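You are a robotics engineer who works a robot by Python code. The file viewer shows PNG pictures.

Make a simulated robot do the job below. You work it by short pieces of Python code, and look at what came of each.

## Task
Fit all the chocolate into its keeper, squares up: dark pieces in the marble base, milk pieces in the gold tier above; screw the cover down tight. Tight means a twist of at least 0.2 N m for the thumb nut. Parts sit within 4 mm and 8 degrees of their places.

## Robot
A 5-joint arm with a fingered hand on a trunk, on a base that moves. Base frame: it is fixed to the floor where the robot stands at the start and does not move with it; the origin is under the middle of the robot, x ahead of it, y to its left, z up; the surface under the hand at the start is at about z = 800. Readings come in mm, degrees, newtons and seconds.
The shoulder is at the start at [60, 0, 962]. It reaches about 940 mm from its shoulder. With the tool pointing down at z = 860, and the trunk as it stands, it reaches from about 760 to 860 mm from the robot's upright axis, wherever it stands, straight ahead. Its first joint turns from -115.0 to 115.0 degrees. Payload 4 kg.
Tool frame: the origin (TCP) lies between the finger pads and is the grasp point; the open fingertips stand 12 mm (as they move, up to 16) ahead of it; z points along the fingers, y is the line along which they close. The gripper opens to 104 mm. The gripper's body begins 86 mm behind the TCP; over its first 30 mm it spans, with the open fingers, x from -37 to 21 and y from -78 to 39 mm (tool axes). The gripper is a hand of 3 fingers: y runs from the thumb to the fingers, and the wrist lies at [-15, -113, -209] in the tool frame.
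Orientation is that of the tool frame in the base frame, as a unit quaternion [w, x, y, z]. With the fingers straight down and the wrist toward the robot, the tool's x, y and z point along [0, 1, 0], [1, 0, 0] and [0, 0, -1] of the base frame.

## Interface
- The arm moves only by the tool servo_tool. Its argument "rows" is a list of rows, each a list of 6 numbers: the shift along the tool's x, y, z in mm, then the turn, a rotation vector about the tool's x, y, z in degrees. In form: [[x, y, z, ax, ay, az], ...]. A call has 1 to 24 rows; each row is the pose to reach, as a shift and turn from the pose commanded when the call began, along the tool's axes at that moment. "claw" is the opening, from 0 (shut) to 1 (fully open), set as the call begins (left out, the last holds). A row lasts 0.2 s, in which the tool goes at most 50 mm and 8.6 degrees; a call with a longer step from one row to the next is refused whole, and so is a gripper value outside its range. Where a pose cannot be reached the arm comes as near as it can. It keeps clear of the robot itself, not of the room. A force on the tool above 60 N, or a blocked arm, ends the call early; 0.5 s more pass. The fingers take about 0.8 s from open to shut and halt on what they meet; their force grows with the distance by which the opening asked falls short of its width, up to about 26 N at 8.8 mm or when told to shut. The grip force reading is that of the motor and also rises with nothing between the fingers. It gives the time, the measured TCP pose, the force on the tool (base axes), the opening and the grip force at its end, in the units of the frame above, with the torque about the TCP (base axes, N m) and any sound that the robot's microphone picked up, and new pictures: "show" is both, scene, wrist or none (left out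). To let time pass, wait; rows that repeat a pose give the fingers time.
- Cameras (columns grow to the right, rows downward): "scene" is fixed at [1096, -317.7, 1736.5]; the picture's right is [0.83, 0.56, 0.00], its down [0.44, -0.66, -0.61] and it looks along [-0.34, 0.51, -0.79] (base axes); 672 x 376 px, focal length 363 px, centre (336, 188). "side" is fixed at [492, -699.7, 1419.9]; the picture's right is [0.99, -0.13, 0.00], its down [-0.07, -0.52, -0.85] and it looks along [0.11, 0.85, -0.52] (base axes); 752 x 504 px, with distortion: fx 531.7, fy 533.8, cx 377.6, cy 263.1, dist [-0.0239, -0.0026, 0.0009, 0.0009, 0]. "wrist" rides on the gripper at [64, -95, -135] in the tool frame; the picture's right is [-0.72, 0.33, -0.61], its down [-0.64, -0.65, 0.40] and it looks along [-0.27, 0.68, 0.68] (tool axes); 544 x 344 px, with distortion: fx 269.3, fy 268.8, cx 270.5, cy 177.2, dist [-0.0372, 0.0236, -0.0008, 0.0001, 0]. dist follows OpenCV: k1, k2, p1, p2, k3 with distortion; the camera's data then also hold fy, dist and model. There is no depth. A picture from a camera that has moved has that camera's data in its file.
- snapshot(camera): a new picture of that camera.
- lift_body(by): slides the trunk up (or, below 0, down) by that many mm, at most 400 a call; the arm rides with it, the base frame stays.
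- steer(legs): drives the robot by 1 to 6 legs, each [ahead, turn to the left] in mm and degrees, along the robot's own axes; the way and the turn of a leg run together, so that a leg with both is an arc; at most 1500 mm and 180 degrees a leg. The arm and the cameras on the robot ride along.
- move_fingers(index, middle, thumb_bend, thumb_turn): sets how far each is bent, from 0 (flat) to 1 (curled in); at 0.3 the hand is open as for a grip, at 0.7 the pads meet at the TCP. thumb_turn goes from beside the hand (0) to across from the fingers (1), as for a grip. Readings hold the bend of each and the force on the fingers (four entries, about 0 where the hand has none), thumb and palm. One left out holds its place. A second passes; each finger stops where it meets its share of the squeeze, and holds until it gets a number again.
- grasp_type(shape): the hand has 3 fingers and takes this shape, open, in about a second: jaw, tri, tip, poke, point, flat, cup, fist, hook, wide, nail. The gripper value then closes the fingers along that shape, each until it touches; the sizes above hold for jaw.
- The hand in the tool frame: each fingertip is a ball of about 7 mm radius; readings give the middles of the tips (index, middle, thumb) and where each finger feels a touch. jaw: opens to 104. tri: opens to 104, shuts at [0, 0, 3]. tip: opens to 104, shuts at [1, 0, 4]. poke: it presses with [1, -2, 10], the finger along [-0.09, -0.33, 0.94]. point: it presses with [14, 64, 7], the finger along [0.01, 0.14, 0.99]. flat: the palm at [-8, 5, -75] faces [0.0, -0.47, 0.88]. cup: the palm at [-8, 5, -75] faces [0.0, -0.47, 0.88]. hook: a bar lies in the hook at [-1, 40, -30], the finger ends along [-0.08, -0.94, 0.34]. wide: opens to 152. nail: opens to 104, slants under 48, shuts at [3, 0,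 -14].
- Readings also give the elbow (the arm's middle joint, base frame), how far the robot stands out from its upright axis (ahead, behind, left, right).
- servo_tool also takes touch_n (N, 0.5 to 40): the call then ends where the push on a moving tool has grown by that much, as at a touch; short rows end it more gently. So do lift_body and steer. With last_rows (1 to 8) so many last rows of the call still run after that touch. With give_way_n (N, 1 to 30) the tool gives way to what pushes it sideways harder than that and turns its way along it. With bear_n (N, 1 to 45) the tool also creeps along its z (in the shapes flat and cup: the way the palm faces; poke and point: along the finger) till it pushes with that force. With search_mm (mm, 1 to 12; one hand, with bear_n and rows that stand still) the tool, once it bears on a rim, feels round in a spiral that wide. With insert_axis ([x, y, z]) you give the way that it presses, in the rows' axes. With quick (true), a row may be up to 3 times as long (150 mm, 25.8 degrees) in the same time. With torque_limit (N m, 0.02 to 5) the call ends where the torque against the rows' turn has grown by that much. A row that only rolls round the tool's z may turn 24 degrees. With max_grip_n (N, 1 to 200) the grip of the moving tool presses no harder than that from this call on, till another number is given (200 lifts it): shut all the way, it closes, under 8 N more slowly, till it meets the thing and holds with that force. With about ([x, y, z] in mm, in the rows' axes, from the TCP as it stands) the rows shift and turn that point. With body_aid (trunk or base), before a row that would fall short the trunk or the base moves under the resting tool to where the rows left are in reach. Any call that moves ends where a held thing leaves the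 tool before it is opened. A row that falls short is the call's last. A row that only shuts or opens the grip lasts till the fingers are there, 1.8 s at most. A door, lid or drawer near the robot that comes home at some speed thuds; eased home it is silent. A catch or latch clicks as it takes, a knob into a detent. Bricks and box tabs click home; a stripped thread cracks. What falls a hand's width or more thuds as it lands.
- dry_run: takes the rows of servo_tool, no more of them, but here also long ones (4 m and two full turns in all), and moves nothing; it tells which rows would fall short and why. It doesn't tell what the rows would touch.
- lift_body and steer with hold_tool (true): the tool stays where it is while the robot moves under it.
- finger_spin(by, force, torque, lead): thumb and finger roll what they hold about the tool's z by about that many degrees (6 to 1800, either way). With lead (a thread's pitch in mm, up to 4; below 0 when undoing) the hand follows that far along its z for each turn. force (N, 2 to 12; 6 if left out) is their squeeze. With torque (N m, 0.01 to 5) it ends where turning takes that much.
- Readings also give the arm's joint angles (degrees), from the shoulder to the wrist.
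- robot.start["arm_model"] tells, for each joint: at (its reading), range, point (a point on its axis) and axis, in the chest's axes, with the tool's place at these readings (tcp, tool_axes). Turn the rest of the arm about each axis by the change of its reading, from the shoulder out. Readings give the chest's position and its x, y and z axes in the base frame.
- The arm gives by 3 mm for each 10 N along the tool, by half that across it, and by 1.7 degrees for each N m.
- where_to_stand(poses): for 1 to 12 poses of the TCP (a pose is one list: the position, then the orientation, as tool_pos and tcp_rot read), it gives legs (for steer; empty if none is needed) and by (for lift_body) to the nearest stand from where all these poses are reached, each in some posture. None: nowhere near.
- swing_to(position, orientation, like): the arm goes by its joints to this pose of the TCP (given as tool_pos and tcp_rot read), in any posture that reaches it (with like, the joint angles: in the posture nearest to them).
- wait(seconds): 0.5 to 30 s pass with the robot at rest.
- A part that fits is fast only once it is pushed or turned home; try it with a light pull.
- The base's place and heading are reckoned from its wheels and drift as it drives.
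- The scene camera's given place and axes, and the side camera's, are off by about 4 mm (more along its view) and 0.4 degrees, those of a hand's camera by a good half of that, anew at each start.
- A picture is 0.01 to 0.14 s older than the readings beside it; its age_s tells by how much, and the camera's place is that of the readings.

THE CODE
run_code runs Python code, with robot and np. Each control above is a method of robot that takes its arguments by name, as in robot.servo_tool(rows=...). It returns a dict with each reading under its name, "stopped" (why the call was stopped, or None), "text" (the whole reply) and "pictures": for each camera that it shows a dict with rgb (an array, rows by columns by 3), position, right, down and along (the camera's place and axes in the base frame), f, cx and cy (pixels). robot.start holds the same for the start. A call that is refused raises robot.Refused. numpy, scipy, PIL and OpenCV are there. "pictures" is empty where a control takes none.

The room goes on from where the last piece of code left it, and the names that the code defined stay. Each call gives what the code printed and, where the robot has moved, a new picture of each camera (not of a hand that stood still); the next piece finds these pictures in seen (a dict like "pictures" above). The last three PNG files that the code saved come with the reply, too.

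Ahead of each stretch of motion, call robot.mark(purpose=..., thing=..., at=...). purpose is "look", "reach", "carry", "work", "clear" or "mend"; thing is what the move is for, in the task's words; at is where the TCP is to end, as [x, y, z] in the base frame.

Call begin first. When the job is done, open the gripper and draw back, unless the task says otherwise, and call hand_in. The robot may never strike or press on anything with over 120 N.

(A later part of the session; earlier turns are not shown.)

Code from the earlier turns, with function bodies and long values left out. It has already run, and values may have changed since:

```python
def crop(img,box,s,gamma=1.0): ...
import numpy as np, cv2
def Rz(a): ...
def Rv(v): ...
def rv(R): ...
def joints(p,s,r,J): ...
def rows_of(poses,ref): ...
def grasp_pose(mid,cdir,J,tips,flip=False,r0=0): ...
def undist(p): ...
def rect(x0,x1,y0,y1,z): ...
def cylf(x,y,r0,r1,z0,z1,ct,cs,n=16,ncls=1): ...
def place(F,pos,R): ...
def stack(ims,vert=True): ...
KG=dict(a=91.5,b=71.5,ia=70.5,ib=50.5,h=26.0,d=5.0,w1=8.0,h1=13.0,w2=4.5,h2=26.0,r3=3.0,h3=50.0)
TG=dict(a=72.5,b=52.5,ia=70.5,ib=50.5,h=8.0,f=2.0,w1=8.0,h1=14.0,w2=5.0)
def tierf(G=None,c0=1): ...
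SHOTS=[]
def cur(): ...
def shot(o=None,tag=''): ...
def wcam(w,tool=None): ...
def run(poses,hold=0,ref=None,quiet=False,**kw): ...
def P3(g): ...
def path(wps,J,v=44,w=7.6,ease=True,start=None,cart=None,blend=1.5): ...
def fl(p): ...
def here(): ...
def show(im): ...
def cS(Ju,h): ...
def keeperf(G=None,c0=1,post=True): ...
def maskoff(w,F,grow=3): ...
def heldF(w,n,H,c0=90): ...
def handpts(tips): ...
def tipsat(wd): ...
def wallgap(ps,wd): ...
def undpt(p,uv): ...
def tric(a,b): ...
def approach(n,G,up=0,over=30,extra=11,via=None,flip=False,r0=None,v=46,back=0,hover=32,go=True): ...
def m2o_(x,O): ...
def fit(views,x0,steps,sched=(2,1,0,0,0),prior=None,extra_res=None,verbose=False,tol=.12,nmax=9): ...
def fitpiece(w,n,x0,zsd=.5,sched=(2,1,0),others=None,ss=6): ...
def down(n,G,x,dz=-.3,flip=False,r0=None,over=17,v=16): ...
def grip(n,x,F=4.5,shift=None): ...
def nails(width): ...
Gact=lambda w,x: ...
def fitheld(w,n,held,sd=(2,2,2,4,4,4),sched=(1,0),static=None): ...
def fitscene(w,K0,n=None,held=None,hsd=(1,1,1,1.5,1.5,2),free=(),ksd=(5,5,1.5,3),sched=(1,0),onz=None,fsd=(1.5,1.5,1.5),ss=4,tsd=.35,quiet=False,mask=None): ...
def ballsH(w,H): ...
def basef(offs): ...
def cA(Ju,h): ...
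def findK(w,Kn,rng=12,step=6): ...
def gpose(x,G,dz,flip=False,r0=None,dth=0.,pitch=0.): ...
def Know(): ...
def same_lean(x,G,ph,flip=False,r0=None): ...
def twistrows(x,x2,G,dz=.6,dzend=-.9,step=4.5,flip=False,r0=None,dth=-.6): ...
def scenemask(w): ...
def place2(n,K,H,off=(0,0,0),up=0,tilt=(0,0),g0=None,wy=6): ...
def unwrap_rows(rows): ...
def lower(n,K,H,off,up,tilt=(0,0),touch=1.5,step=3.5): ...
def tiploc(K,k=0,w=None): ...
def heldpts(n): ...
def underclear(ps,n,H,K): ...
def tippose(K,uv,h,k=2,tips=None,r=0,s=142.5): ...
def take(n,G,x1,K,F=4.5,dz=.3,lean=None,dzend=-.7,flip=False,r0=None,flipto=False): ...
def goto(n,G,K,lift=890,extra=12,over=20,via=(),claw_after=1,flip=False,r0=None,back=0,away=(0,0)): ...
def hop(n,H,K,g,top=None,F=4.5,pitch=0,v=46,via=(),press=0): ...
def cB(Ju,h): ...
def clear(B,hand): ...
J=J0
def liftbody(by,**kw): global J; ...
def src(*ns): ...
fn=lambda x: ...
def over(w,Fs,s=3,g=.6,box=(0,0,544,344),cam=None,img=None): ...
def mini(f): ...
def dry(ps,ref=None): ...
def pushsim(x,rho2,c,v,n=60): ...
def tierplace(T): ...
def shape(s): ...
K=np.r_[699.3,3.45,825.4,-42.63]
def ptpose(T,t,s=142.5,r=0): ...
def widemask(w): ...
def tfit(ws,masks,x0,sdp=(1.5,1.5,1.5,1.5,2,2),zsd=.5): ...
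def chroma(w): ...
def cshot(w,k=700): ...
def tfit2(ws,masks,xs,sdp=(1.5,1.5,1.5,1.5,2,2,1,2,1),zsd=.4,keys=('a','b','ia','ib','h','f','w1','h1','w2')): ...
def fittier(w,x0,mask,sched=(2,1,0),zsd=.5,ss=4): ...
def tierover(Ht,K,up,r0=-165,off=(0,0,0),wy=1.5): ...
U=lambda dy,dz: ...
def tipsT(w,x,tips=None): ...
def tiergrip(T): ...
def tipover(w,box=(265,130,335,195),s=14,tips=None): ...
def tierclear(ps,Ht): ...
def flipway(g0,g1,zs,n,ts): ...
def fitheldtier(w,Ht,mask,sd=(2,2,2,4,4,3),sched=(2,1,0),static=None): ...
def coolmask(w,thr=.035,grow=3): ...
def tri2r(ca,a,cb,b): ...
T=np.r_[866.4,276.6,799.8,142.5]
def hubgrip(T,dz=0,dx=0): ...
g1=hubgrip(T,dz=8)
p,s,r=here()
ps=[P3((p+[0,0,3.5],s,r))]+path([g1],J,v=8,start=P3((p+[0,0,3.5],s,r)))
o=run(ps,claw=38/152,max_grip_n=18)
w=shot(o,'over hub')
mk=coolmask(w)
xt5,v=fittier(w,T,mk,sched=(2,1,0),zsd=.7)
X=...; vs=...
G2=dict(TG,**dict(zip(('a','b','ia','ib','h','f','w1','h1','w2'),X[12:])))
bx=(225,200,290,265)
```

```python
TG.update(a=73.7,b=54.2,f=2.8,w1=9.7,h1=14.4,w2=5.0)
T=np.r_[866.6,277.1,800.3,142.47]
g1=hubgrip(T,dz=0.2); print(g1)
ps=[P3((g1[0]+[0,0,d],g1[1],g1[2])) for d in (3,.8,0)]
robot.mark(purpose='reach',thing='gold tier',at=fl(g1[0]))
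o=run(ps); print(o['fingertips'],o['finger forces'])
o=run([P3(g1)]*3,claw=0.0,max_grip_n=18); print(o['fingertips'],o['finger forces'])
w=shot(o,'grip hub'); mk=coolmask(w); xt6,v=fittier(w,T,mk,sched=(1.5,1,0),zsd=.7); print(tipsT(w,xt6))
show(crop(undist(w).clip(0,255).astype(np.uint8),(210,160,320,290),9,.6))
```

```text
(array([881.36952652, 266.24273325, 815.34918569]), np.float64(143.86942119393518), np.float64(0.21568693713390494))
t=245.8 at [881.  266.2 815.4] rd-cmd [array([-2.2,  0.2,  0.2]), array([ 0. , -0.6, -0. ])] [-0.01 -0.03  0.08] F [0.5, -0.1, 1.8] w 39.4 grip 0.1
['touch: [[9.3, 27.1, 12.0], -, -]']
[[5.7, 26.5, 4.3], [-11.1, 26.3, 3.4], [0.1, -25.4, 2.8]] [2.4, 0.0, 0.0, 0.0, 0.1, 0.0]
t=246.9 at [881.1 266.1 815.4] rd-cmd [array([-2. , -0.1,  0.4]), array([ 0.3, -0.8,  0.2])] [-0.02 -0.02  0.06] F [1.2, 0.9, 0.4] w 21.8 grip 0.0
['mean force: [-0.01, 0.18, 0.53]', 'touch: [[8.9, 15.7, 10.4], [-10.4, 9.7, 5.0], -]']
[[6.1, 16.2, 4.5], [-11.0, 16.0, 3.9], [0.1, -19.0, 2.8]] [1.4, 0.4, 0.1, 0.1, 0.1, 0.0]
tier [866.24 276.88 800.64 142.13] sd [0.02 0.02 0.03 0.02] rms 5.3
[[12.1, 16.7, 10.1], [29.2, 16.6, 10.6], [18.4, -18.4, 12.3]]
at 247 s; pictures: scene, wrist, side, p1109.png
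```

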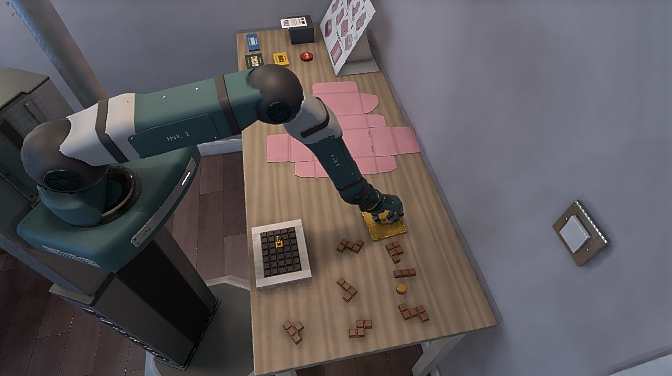

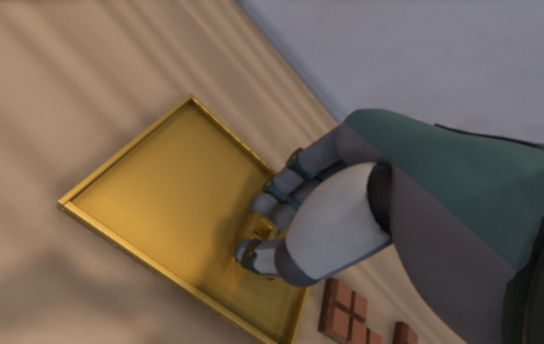

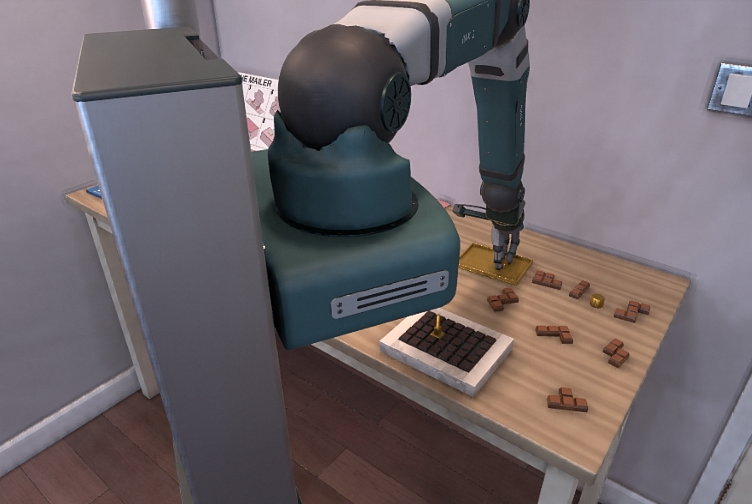

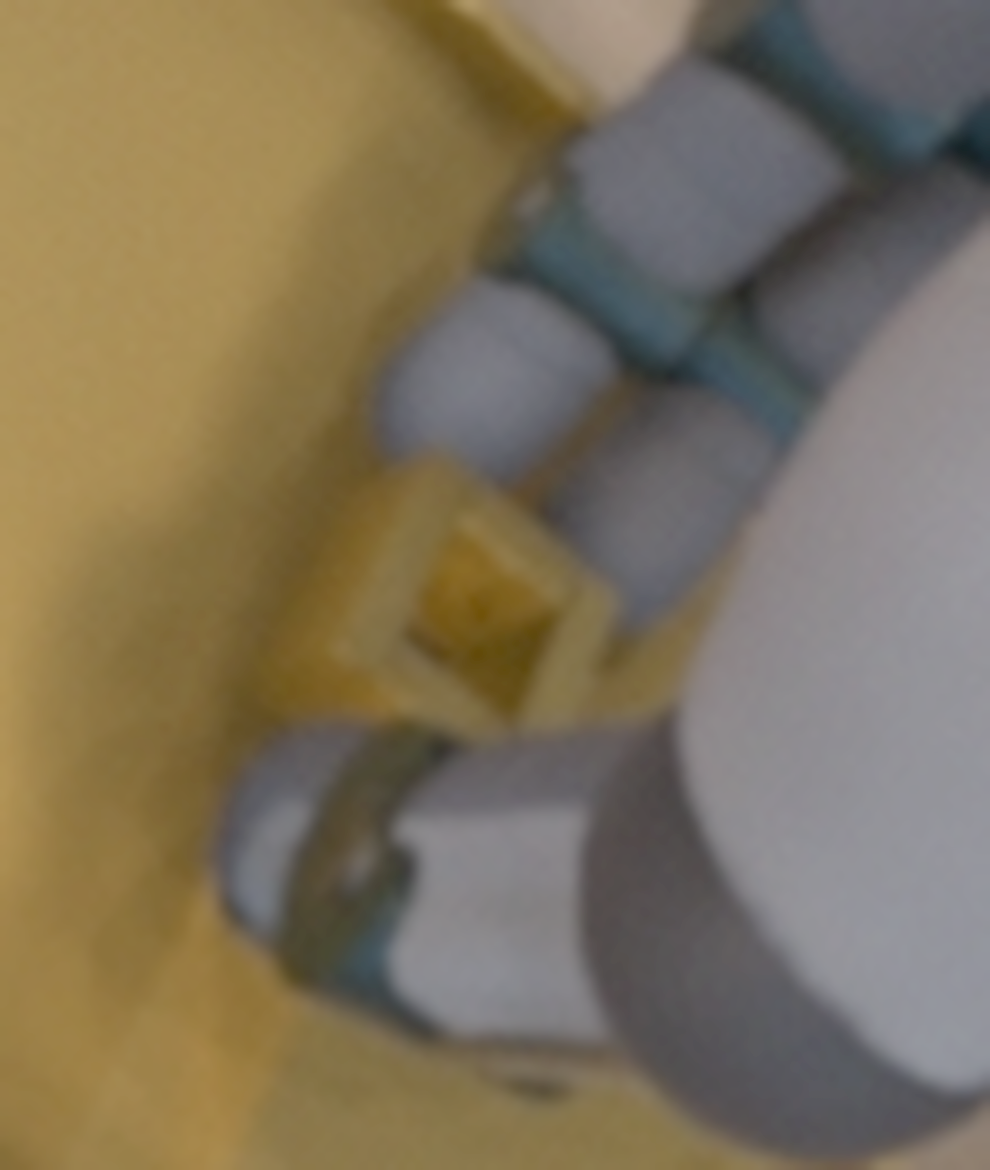

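```python
g2=(g1[0]-[0,0,.3],g1[1]-.4,g1[2])
o=run([P3(g2)]*4,claw=0.0,max_grip_n=18); print(o['fingertips'],o['finger forces'])
w=shot(o,'grip hub'); mk=coolmask(w); xt6,v=fittier(w,xt6,mk,sched=(1,0),zsd=.7); print(tipsT(w,xt6))
```

```text
t=247.9 at [880.8 266.3 815.1] rd-cmd [array([-2.2,  0.1,  0.2]), array([-2. ,  0.4,  0.6])] [ 0.07  0.01 -0.07] F [0.2, -1.4, 1.1] w 14.9 grip 18.2
['mean force: [-0.87, -0.16, 1.85]', 'touch: [[5.7, 7.9, 3.5], [-11.0, 7.5, 4.2], [0.0, -11.9, 1.5]]']
[[6.4, 12.7, 3.9], [-10.9, 12.8, 3.5], [0.3, -17.7, 2.0]] [9.8, 4.9, 0.0, 0.0, 15.3, 0.1]
tier [865.74 276.73 800.   142.45] sd [0.01 0.02 0.03 0.02] rms 5.4
[[11.9, 13.6, 11.2], [29.2, 13.7, 11.5], [18.0, -16.8, 13.3]]
at 248 s; pictures: scene, wrist, side
```

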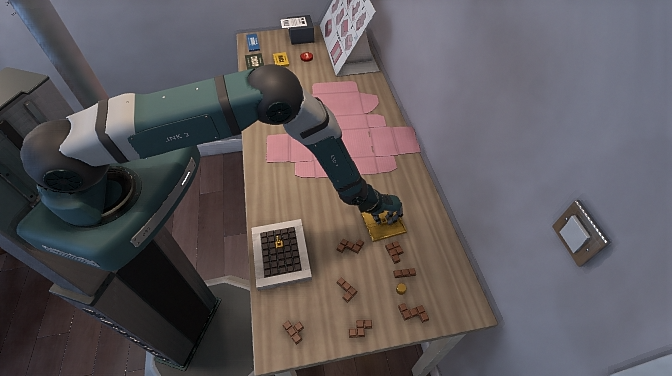

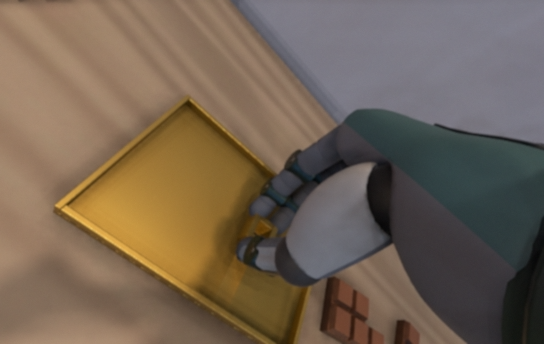

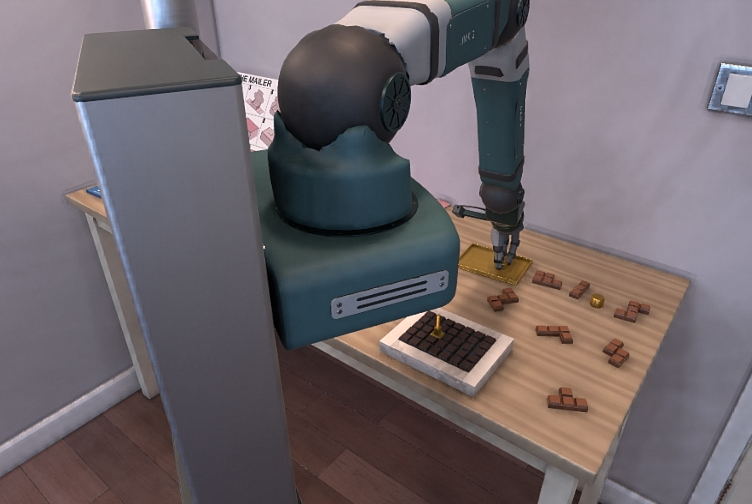

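```python
p,R=w['tool']; Ht=(R.T@(xt6[:3]-p),R.T@Rz(xt6[3])); p,s,r=here()
robot.mark(purpose='carry',thing='gold tier',at=fl(tierover(Ht,K,0)[0][0]))
o=run([P3((p+[0,0,d],s,r)) for d in (3,10,18)],claw=0.0,max_grip_n=18); print(o['finger forces'],o['fingertips'],o['torque'])
w=shot(o,'tier lifted'); mk=coolmask(w); Ht2,v=fitheldtier(w,Ht,mk,sd=(2,2,3,6,8,3),sched=(4,3,2,1,0)); show(v.pic(3,.7))
```

```text
t=249.0 at [880.9 266.4 832.8] rd-cmd [array([ 0.2, -0.2, -2.2]), array([ 0.4,  0.6, -0.6])] [ 0.05  0.   -0.06] F [-0.4, -0.3, -2.0] w 14.6 grip 17.9
['touch: [[5.5, 7.5, 4.2], [-11.5, 8.4, 4.7], [-0.1, -11.1, 3.2]]']
[9.5, 5.4, 0.0, 0.0, 14.6, 0.0] [[6.4, 12.7, 3.9], [-10.9, 12.8, 3.5], [0.2, -15.4, 2.6]] [-0.03, -0.02, -0.01]
tier in hand moved [-0.63  0.31 -1.52  1.    3.78 -0.21] sd [0.02 0.03 0.03 0.05 0.07 0.03] rms 4.8 tips [[-12.1, -13.8, 12.2], [-29.4, -13.9, 11.4], [-18.4, 14.3, 12.7]]
at 249 s; pictures: scene, wrist, side, p1110.png
```

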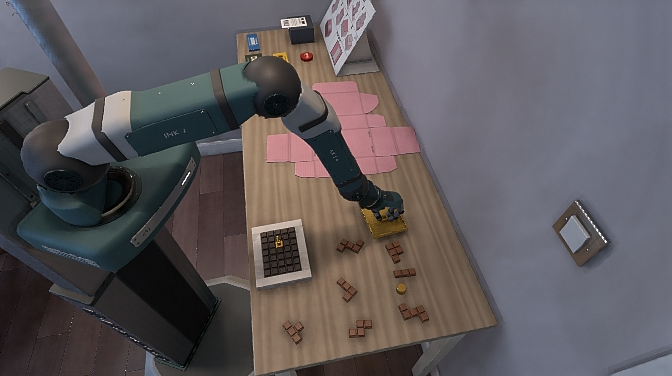

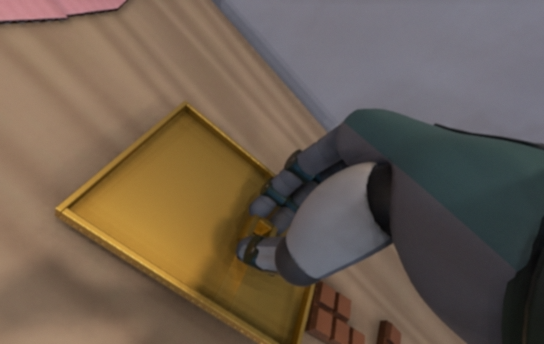

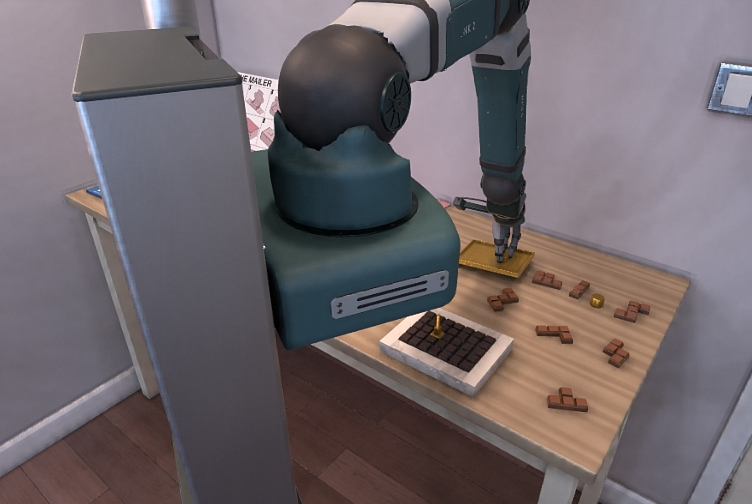

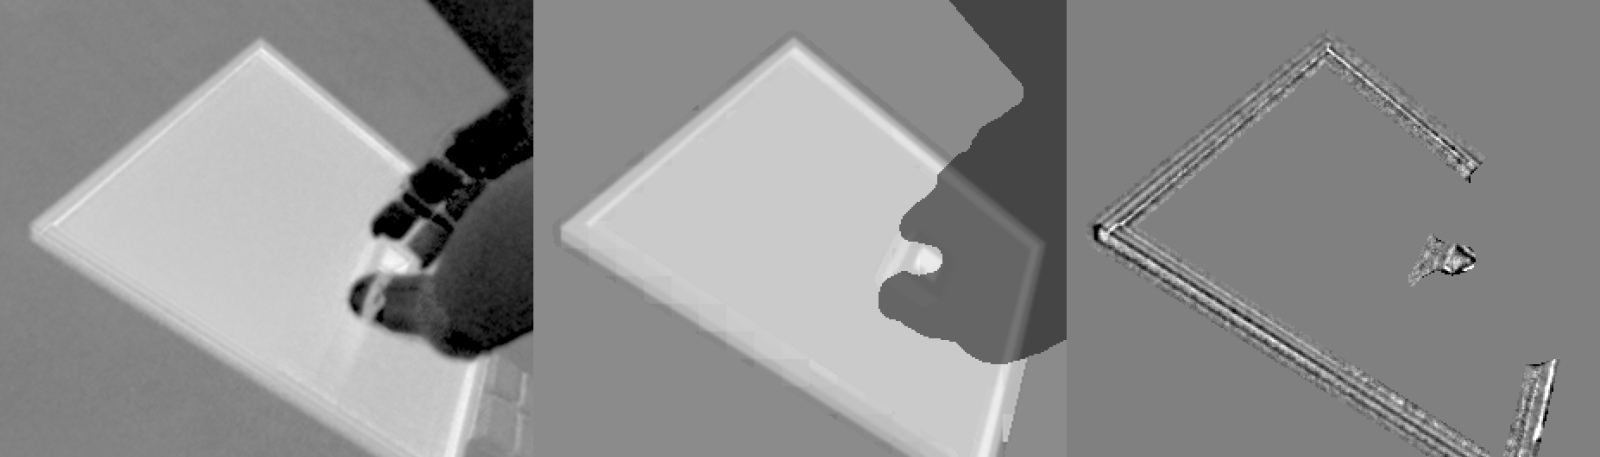

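```python
def sag(Ht,a):
    c=Ht[0]+Ht[1]@[-22,0,12]; Rn=Ht[1]@Rv([0,a,0]); return (c-Rn@[-22,0,12],Rn)
Hx=sag(Ht2,2); gE,e=tierover(Hx,K,38.7+8); print(gE,e,joints(*gE,J).round(1))
g0=here(); wt=np.r_[0.15,.55,np.ones(13),.75,.45,.2,0]; ts=np.cumsum(wt)/wt.sum()
wp=np.r_[.25,.7,np.ones(10),.9,.8,.8,.7,.6,.45,.2]; tp=np.cumsum(wp)/wp.sum(); zE=gE[0][2]
z=np.r_[846,868,887,900,908,912,914,915,916,916,916,916,915,913,910,906,zE+8,zE+3,zE]
gs=flipway(g0,gE,list(zip(tp,z)),0,ts); ps=[P3(g) for g in gs]
c0=tierclear(ps,Hx); c1=tierclear(ps,sag(Ht2,14)); print(c0,'\n',c1); print([joints(*g,J).round().astype(int).tolist() for g in gs[::3]])
print('steps',[round(float(np.linalg.norm(rv(b[1]@a[1].T))),1) for a,b in zip(ps[:-1],ps[1:])])
rows=rows_of(ps,cur()); print(np.round(rows[-1],1), np.abs(np.array(rows)-np.array(unwrap_rows(rows))).max())
t=dry(ps); print(t[:100])
assert t.startswith('every row') and min(c[0] for c in c1)>5 and min(c[1] for c in c1[2:])>12
o=run(ps,claw=0.0,max_grip_n=18,quick=True); print(o['finger forces'],o['fingertips'],o['joint angles'])
w=shot(o,'tier over rod')
```

```text
(array([683.85095926,  15.93292616, 892.9111106 ]), np.float64(217.7266419481389), np.float64(-164.2878942293365)) [ 1.  -3.6  1.5] [  61.5   60.5  110.5   46.8 -164.3]
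[(253, 18, 6), (236, 34, 10), (205, 42, 16), (169, 44, 22), (136, 43, 28), (108, 42, 32), (91, 42, 36), (82, 47, 37), (61, 31, 38), (31, 44, 37), (21, 49, 34), (27, 46, 30), (24, 42, 25), (20, 46, 19), (21, 51, 12), (19, 54, 8), (15, 52, 5), (10, 49, 3), (7, 46, 3)] 
 [(253, 0, 18), (236, 16, 22), (204, 25, 28), (169, 28, 34), (138, 28, 38), (113, 27, 42), (98, 28, 44), (90, 33, 44), (69, 16, 42), (39, 28, 38), (25, 42, 33), (24, 50, 27), (19, 52, 20), (17, 55, 13), (19, 57, 6), (18, 52, 5), (14, 45, 7), (9, 38, 8), (6, 35, 8)]
[[53, 72, 89, -17, -1], [55, 59, 104, -16, -29], [58, 54, 109, -2, -62], [60, 55, 106, 24, -94], [62, 58, 104, 44, -127], [61, 59, 107, 50, -157], [62, 60, 110, 47, -164]]
steps [6.3, 11.6, 11.8, 12.2, 12.6, 13.2, 13.8, 14.2, 14.4, 14.1, 13.5, 12.8, 12.0, 11.4, 8.3, 4.9, 2.3, 0.1]
[   3.3 -319.1  -57.9   15.    -0.7 -176. ] 0.0
every row is in reach
fingertips at the last pose, as now bent (base frame): [[681.0, 3.0, 890.0], [
t=253.2 at [682.8  17.  892.7] rd-cmd [array([0.2, 1.6, 0.2]), array([-3. ,  1.3, -0.7])] [-0.1  -0.05 -0.13] F [0.9, 0.1, -1.9] w 14.8 grip 17.9
['touch: [[5.8, 7.9, 4.3], [-11.8, 7.5, 3.8], [1.9, -10.9, 2.6]]']
[10.5, 6.1, 0.0, 0.1, 15.5, 0.0] [[6.4, 12.7, 3.9], [-9.3, 12.9, 2.8], [0.7, -15.5, 2.1]] [-43.1, 60.5, 0.0, 110.3, 0.0, 46.9, -164.2]
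at 253 s; pictures: scene, wrist, side
```

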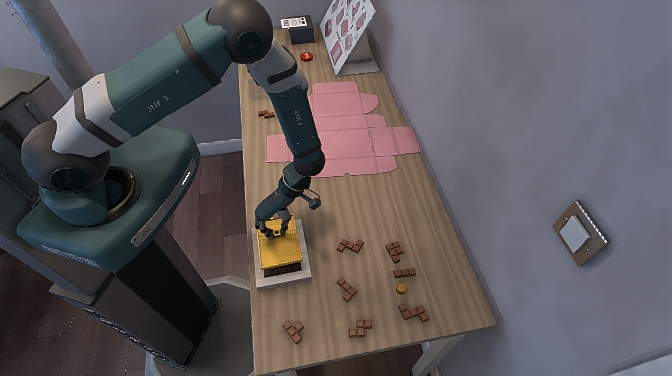

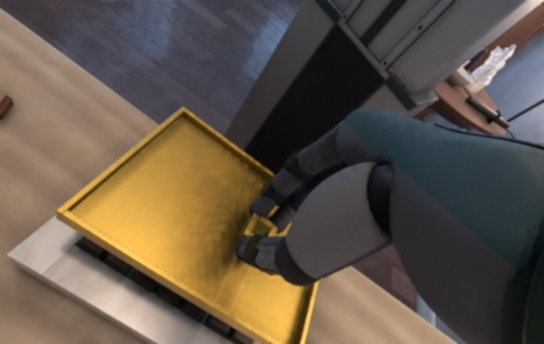

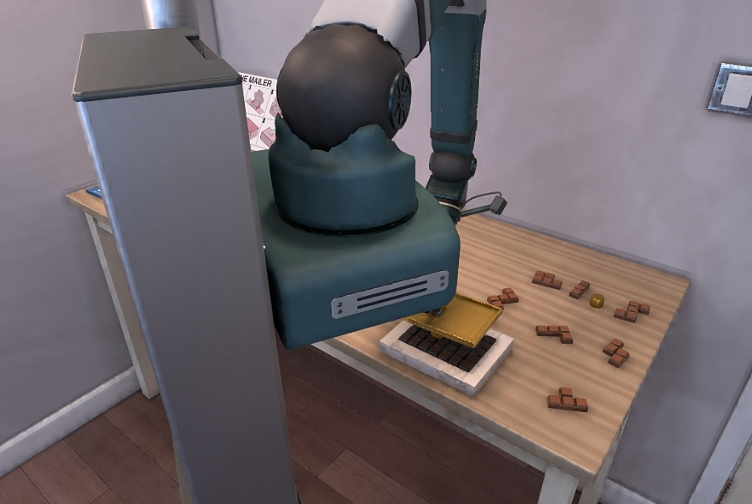

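```python
def flipmask(w):
    m=np.ones((344,544),np.uint8)
    cv2.fillPoly(m,[np.array([(228,250),(238,232),(250,222),(244,206),(262,186),(280,160),(300,142),(340,115),(352,103),(544,120),(544,344),(420,344),(385,255),(315,290),(290,292),(268,284),(240,274)],np.int32)],0)
    return m>0
def tierview(w,Ht,K,ksd=(2,2,1,.5)):
    mk=flipmask(w); H,v=fitheldtier(w,Ht,mk,sd=(2,2,2,4,6,3),sched=(2,1,0)); p,R=w['tool']
    mo=maskoff(w,place(tierf(),p+R@H[0],R@H[1]),grow=4)&mk
    o_=fitscene(w,K,ksd=ksd,sched=(2,1,0),mask=mo,tsd=.15); Kc=o_[0]
    hole=Rz(-Kc[3])@(p+R@(H[0]+H[1]@[-20,0,0])-Kc[:3])-[-20,0,-KG['d']+12]
    print('hole under side from the post (u,v,up)',hole.round(2),'turn',(Rz(-Kc[3])@rv(R@H[1]@Rz(Kc[3]).T)).round(1)); return H,Kc,v,o_[3]
H3,K3,v,vk=tierview(w,Ht2,K); print(K)
show(stack([v.pic(2,.7),vk.pic(2,.7)]))
```

```text
tier in hand moved [-0.52  0.51 -0.78  0.53  3.66 -0.44] sd [0.03 0.04 0.04 0.06 0.1  0.03] rms 6.7 tips [[-12.3, -14.2, 12.3], [-28.0, -14.6, 11.3], [-18.4, 13.9, 12.8]]
pocket [699.29   1.83 824.72 -42.83] lean [0.34 0.32] rms 2.5
hole under side from the post (u,v,up) [-2.66  1.85 47.76] turn [ 1.4 -2.   1.2]
[699.3    3.45 825.4  -42.63]
at 253 s; pictures: p1111.png
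```

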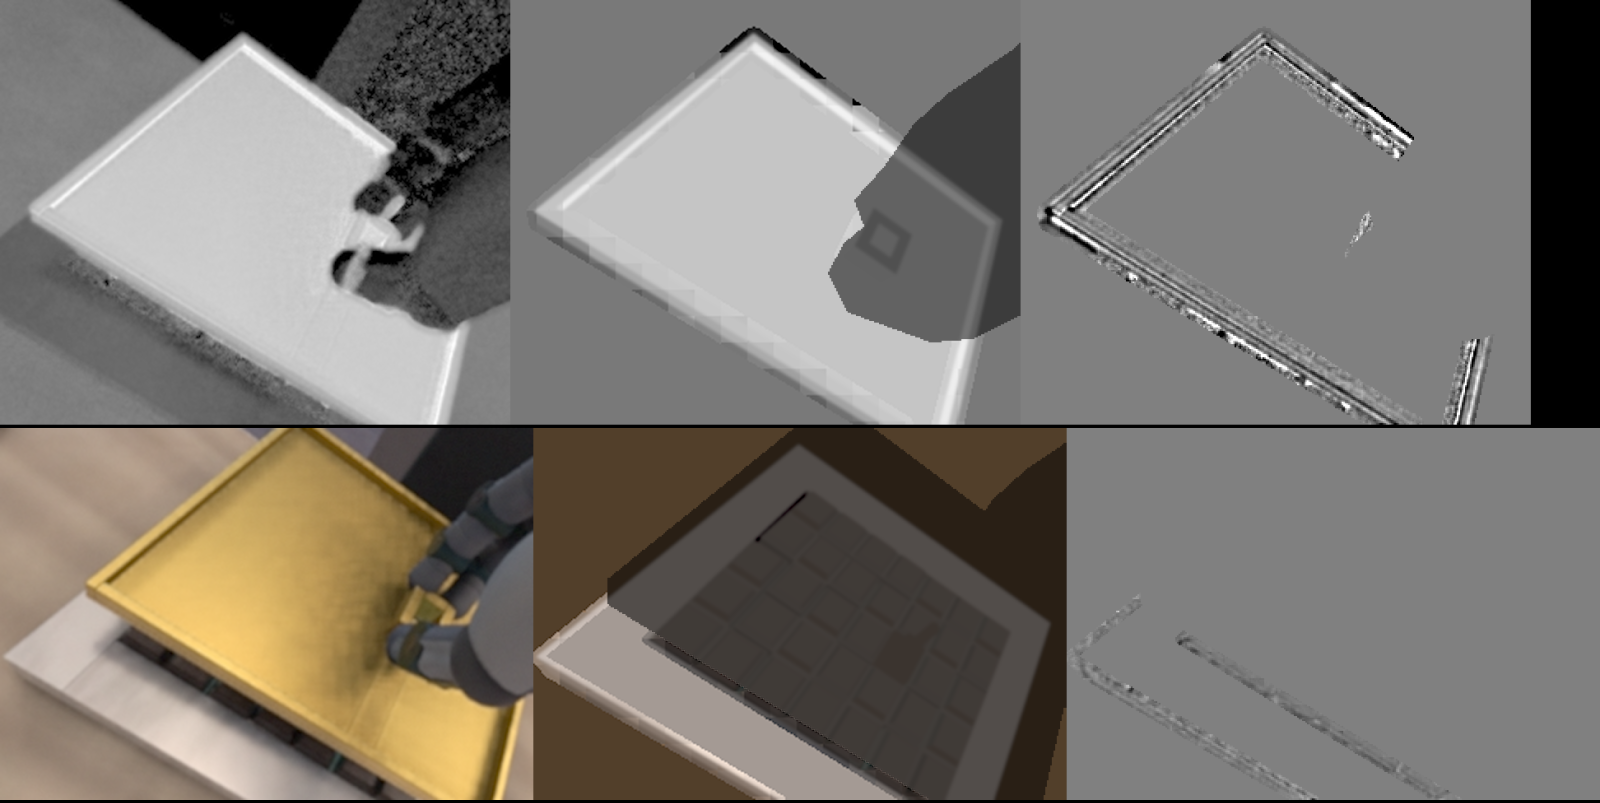

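```python
Hx=sag(H3,1.2); gA,e=tierover(Hx,K3,44.5,r0=here()[2],wy=3); gB,e=tierover(Hx,K3,16.5,r0=here()[2],wy=3); print(gA,gB,e)
ps=[P3(gA)]+[P3((gA[0]+(gB[0]-gA[0])*t,gB[1],gB[2])) for t in (.14,.32,.5,.68,.85,.96,1)]
o=run(ps,claw=0.0,max_grip_n=18,touch_n=4); print(o['finger forces'])
w=shot(o,'tier on rod'); H4,K4,v,vk=tierview(w,H3,K3)
p,R=w['tool']; bx=(232,190,302,260)
show(np.hstack([crop(undist(w).clip(0,255).astype(np.uint8),bx,11,.6),over(w,[(place(tierf()[14:],p+R@H4[0],R@H4[1]),(0,0,255)),(place(cylf(-20,0,2.65,2.65,KG['h2']-KG['d'],KG['h3']-KG['d'],1,2,8,1),K4[:3],Rz(K4[3])),(255,0,0))],s=11,g=.6,box=bx)]))
```

```text
(array([683.63076521,  14.05227538, 889.54953527]), np.float64(218.93929945604447), np.float64(-162.79185012820477)) (array([683.63076487,  14.052275  , 861.54953521]), np.float64(218.93929756932644), np.float64(-162.79184953993624)) [ 0.5 -1.9  0.2]
t=255.3 at [682.6  13.6 861.8] rd-cmd [array([-0.3, -2.7,  0.6]), array([-3.8,  0.7,  0.5])] [ 0.14 -0.    0.03] F [0.1, 0.5, -2.2] w 14.8 grip 17.4
['touch: [[6.3, 8.5, 3.8], [-11.1, 8.0, 4.3], [1.6, -11.5, 3.4]]']
[10.4, 5.8, 0.1, 0.0, 15.6, 0.1]
tier in hand moved [-0.14  0.17 -0.09 -0.16  0.08 -0.06] sd [0.04 0.03 0.04 0.06 0.1  0.04] rms 7.1 tips [[-12.1, -14.4, 12.3], [-27.8, -14.8, 11.3], [-18.3, 13.7, 12.9]]
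pocket [700.7   -1.52 817.   -42.86] lean [0.41 0.34] rms 4.2
hole under side from the post (u,v,up) [-3.63  0.67 24.45] turn [ 0.5 -2.9  0.2]
at 255 s; pictures: scene, wrist, side, p1112.png
```

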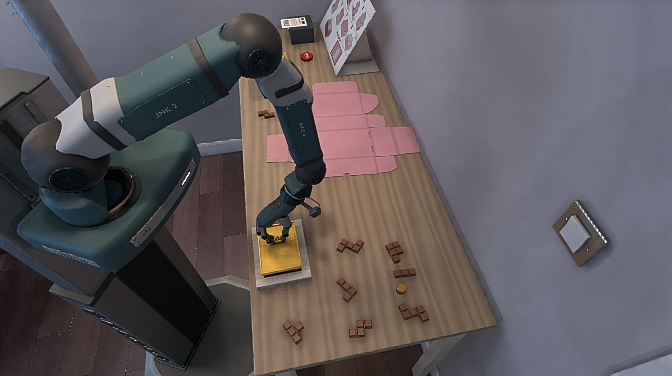

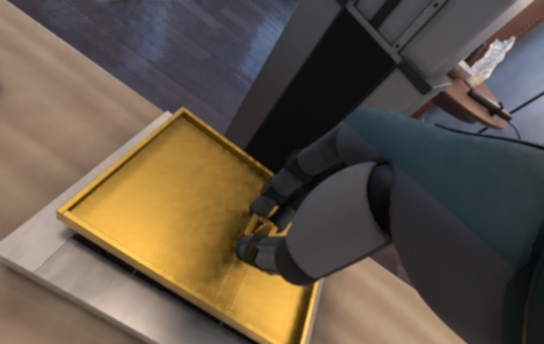

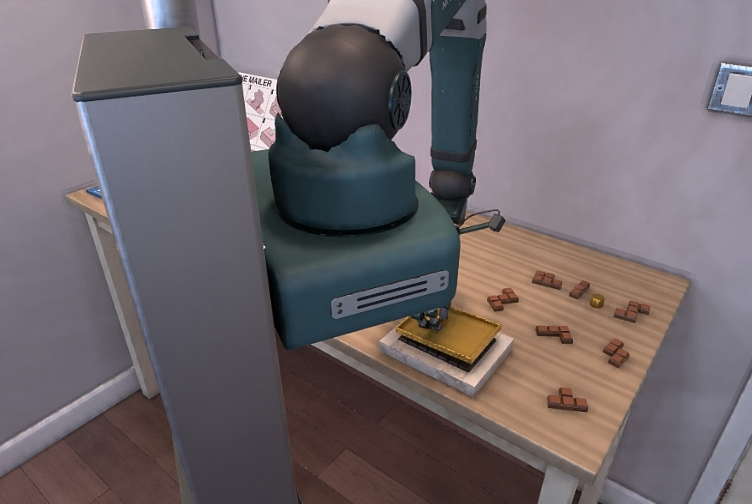

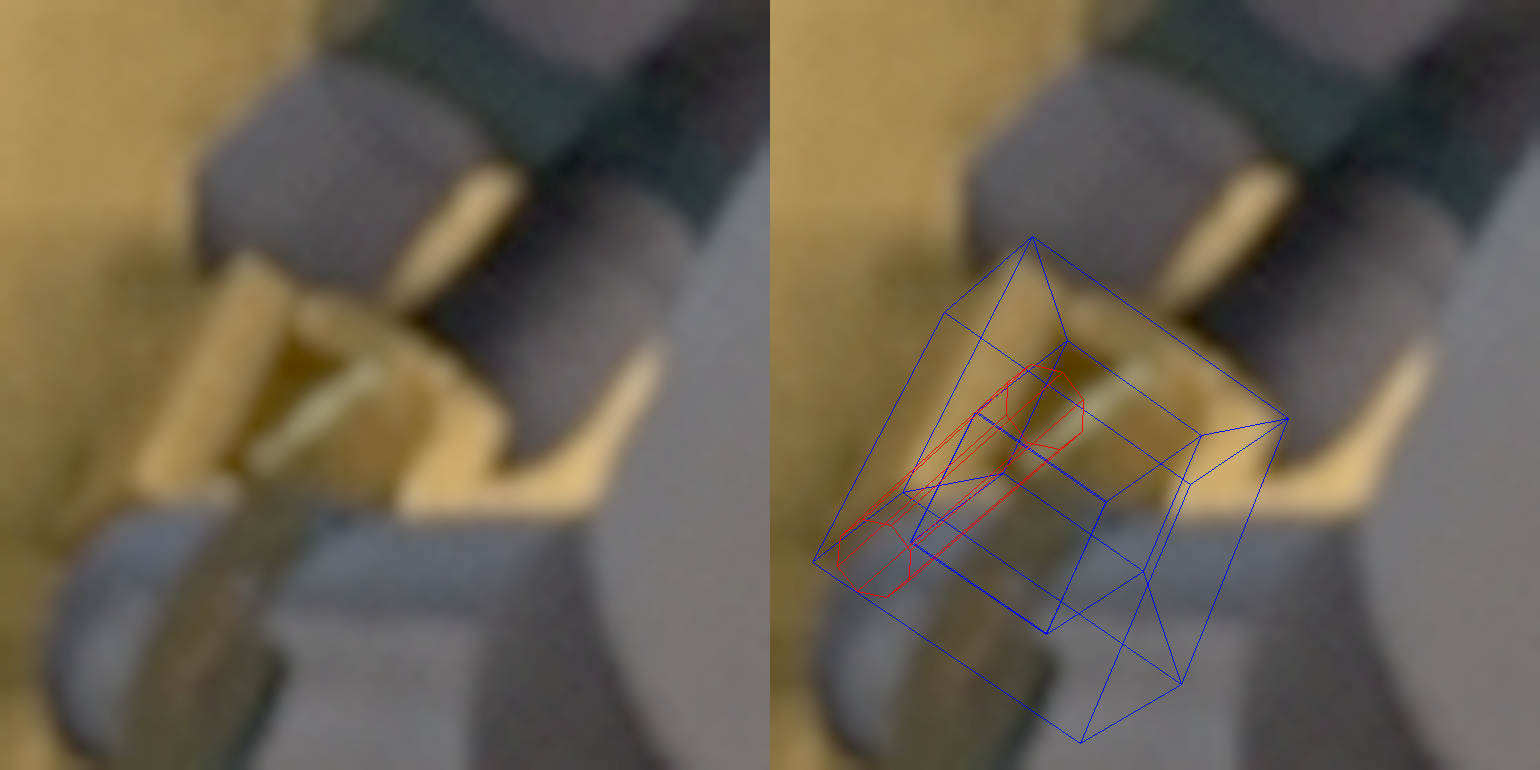

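```python
mk=flipmask(w); mo=maskoff(w,place(tierf(),p+R@H4[0],R@H4[1]),grow=5)&mk
pocket=maskoff(w,place([(rect(-76,76,-56,56,0),1)],K3[:3],Rz(K3[3])),grow=1)
o_=fitscene(w,K3,ksd=(2,2,1,.5),sched=(1,0),mask=mo&pocket,tsd=.15); K4=o_[0]
def holeoff(w,H,Kc):
    p,R=w['tool']; print('hole',(Rz(-Kc[3])@(p+R@(H[0]+H[1]@[-20,0,0])-Kc[:3])-[-20,0,-KG['d']+12]).round(2),'turn',(Rz(-Kc[3])@rv(R@H[1]@Rz(Kc[3]).T)).round(1))
holeoff(w,H4,K4); holeoff(w,H4,K3)
show(o_[3].pic(2,.7))
cs=cshot(w,900)
rod=lambda Kc:place(cylf(-20,0,2.65,2.65,KG['h2']-KG['d'],KG['h3']-KG['d'],1,2,8,1),Kc[:3],Rz(Kc[3]))
bx=(240,205,290,250)
im=undist(w).astype(float); im=np.clip((im-40)*2,0,255)
show(np.vstack([np.hstack([crop(im.astype(np.uint8),bx,15,.8),over(w,[(rod(K4),(255,0,0))],s=15,g=.8,box=bx,img=im)]),np.hstack([crop(cs['und'].astype(np.uint8),bx,15,2),over(w,[(rod(K4),(255,0,0))],s=15,g=2,box=bx,img=cs['und'])])]))
```

```text
pocket [698.69   1.73 825.91 -42.87] lean [0.53 0.46] rms 3.1
hole [ 0.05 -0.36 15.54] turn [ 0.5 -2.9  0.2]
hole [-0.32 -0.81 16.73] turn [ 0.5 -2.9  0.2]
at 255 s; pictures: p1113.png, p1114.png
```

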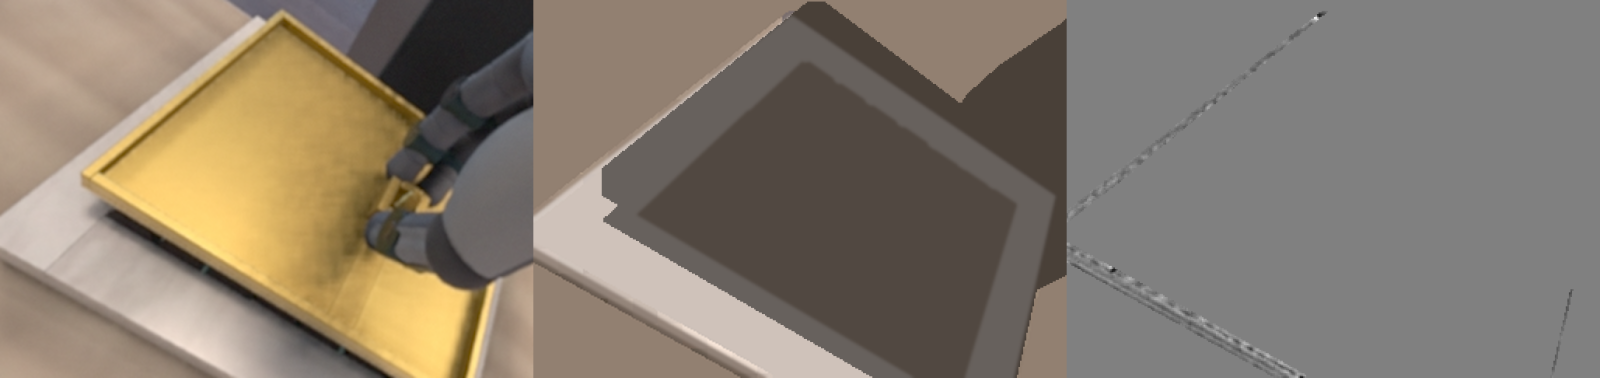

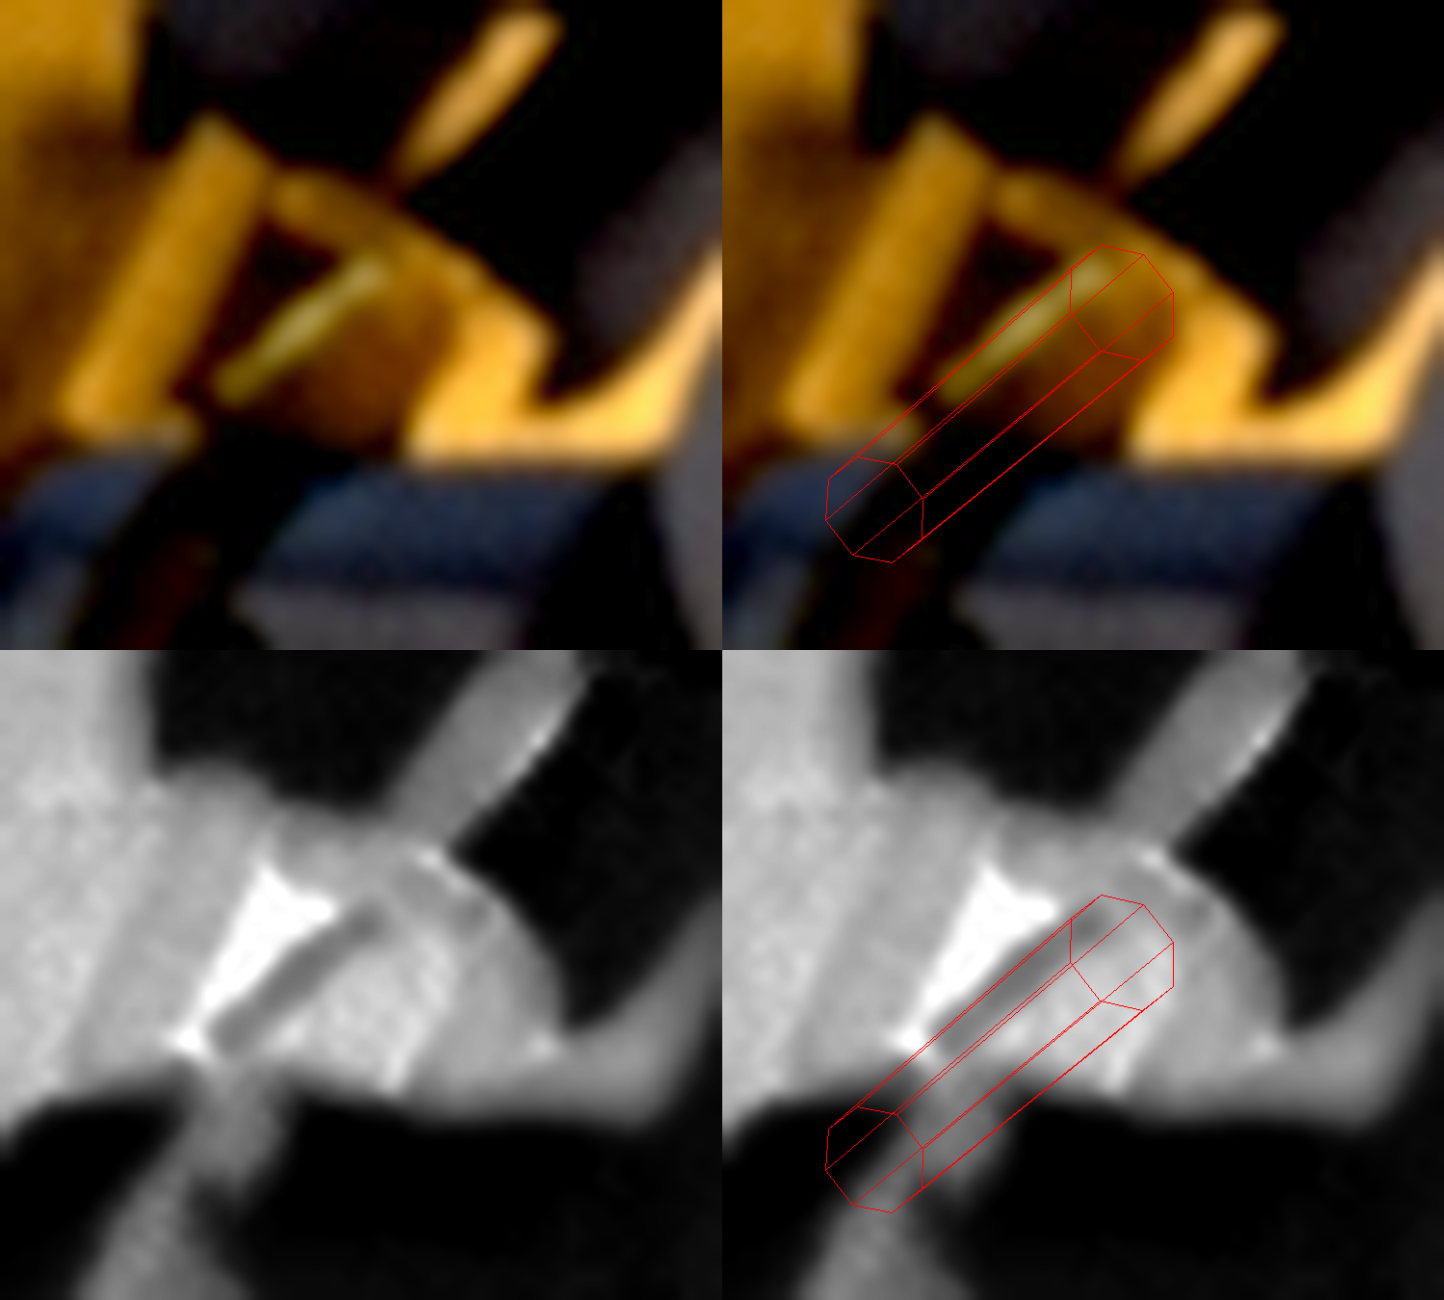

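```python
K4m=np.r_[K4[:2],825.5,K4[3]]
gA,e=tierover(H4,K4m,15.2,r0=here()[2],wy=1.2); gB,e=tierover(H4,K4m,0.3,r0=here()[2],wy=1.2); print(gA,e)
ps=[P3((gA[0]+(gB[0]-gA[0])*t,gB[1],gB[2])) for t in (0,.08,.17,.3,.48,.66,.8,.9,1)]
o=run(ps,claw=0.0,max_grip_n=18,touch_n=4.5); print(o['finger forces'],o['torque'])
w=shot(o,'tier down'); H5,v=fitheldtier(w,H4,flipmask(w),sd=(2,2,2,4,6,3),sched=(1,0)); holeoff(w,H5,K4m)
```

```text
(array([683.05675906,  13.67509905, 861.04411081]), np.float64(218.56058326145154), np.float64(-164.41923227850134)) [ 0.5 -1.9  1.4]
STOP: stopped in row 5: the force on the tool changed by as much as was asked; the commanded pose now lies on the row's line, as far along as the tool got
t=256.7 at [681.8  13.5 859.8] rd-cmd [array([ 1. , -1. , 13.2]), array([-3.6,  0.6, 14.2])] [-0.11  0.08 -0.21] F [-1.8, 1.3, -0.7] w 14.8 grip 17.6
['touch: [[5.9, 7.7, 4.1], [-11.5, 8.2, 4.5], [1.1, -11.2, 3.2]]', "stopped in row 5: the force on the tool changed by as much as was asked; the commanded pose now lies on the row's line, as far along as the tool got"]
[10.3, 6.9, 0.1, 0.0, 15.5, 0.1] [0.04, 0.07, 0.0]
tier in hand moved [-0.64 -0.03 -0.82  0.93  1.58 -0.64] sd [0.04 0.03 0.03 0.06 0.1  0.03] rms 6.5 tips [[-12.6, -15.2, 12.4], [-28.7, -15.1, 11.5], [-18.2, 13.7, 13.0]]
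hole [-1.42 -0.85 13.7 ] turn [ 1.3 -0.4  0.5]
at 257 s; pictures: scene, wrist, side
```

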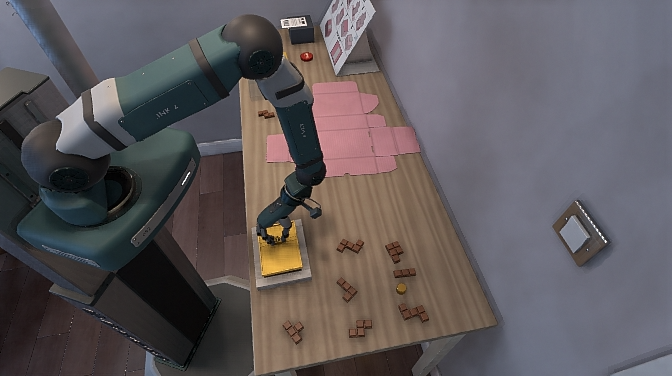

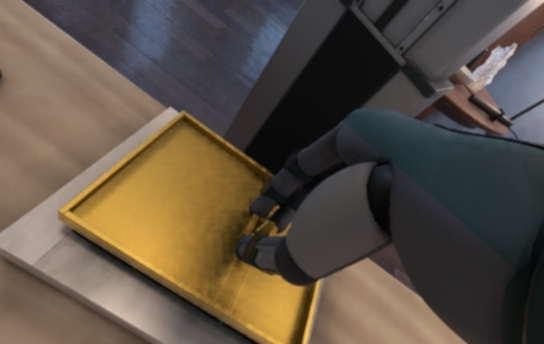

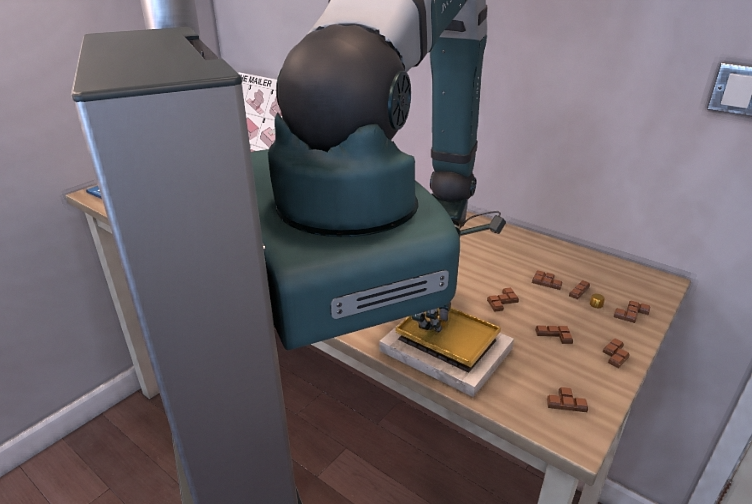

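```python
p,R=w['tool']
def kfit(w,H,K0):
    p,R=w['tool']; mk=flipmask(w); mo=maskoff(w,place(tierf(),p+R@H[0],R@H[1]),grow=4)&mk
    pocket=maskoff(w,place([(rect(-76,76,-56,56,0),1)],K0[:3],Rz(K0[3])),grow=1)
    return fitscene(w,K0,ksd=(2,2,1,.5),sched=(1,0),mask=mo&pocket,tsd=.15)[0]
K5=kfit(w,H5,K4m); holeoff(w,H5,K5)
ims=[]
for s_,H_,K_ in ((SHOTS[-2],H4,K4),(w,H5,K5)):
    p,R=s_['tool']; im=np.clip((undist(s_).astype(float)-30)*1.7,0,255); hub=[(v_,k) for v_,k in tierf() if abs(v_[:,2]-TG['h1']).max()<.01]
    ims.append(np.hstack([crop(im.astype(np.uint8),bx,15,.7),over(s_,[(rod(K_),(255,0,0)),(place(hub,p+R@H_[0],R@H_[1]),(0,0,255))],s=15,g=.7,box=bx,img=im)]))
show(np.vstack(ims))
```

```text
pocket [697.7    1.01 825.47 -42.88] lean [0.55 0.48] rms 2.7
hole [-1.18  0.36 13.73] turn [ 1.3 -0.4  0.5]
at 257 s; pictures: p1115.png
```

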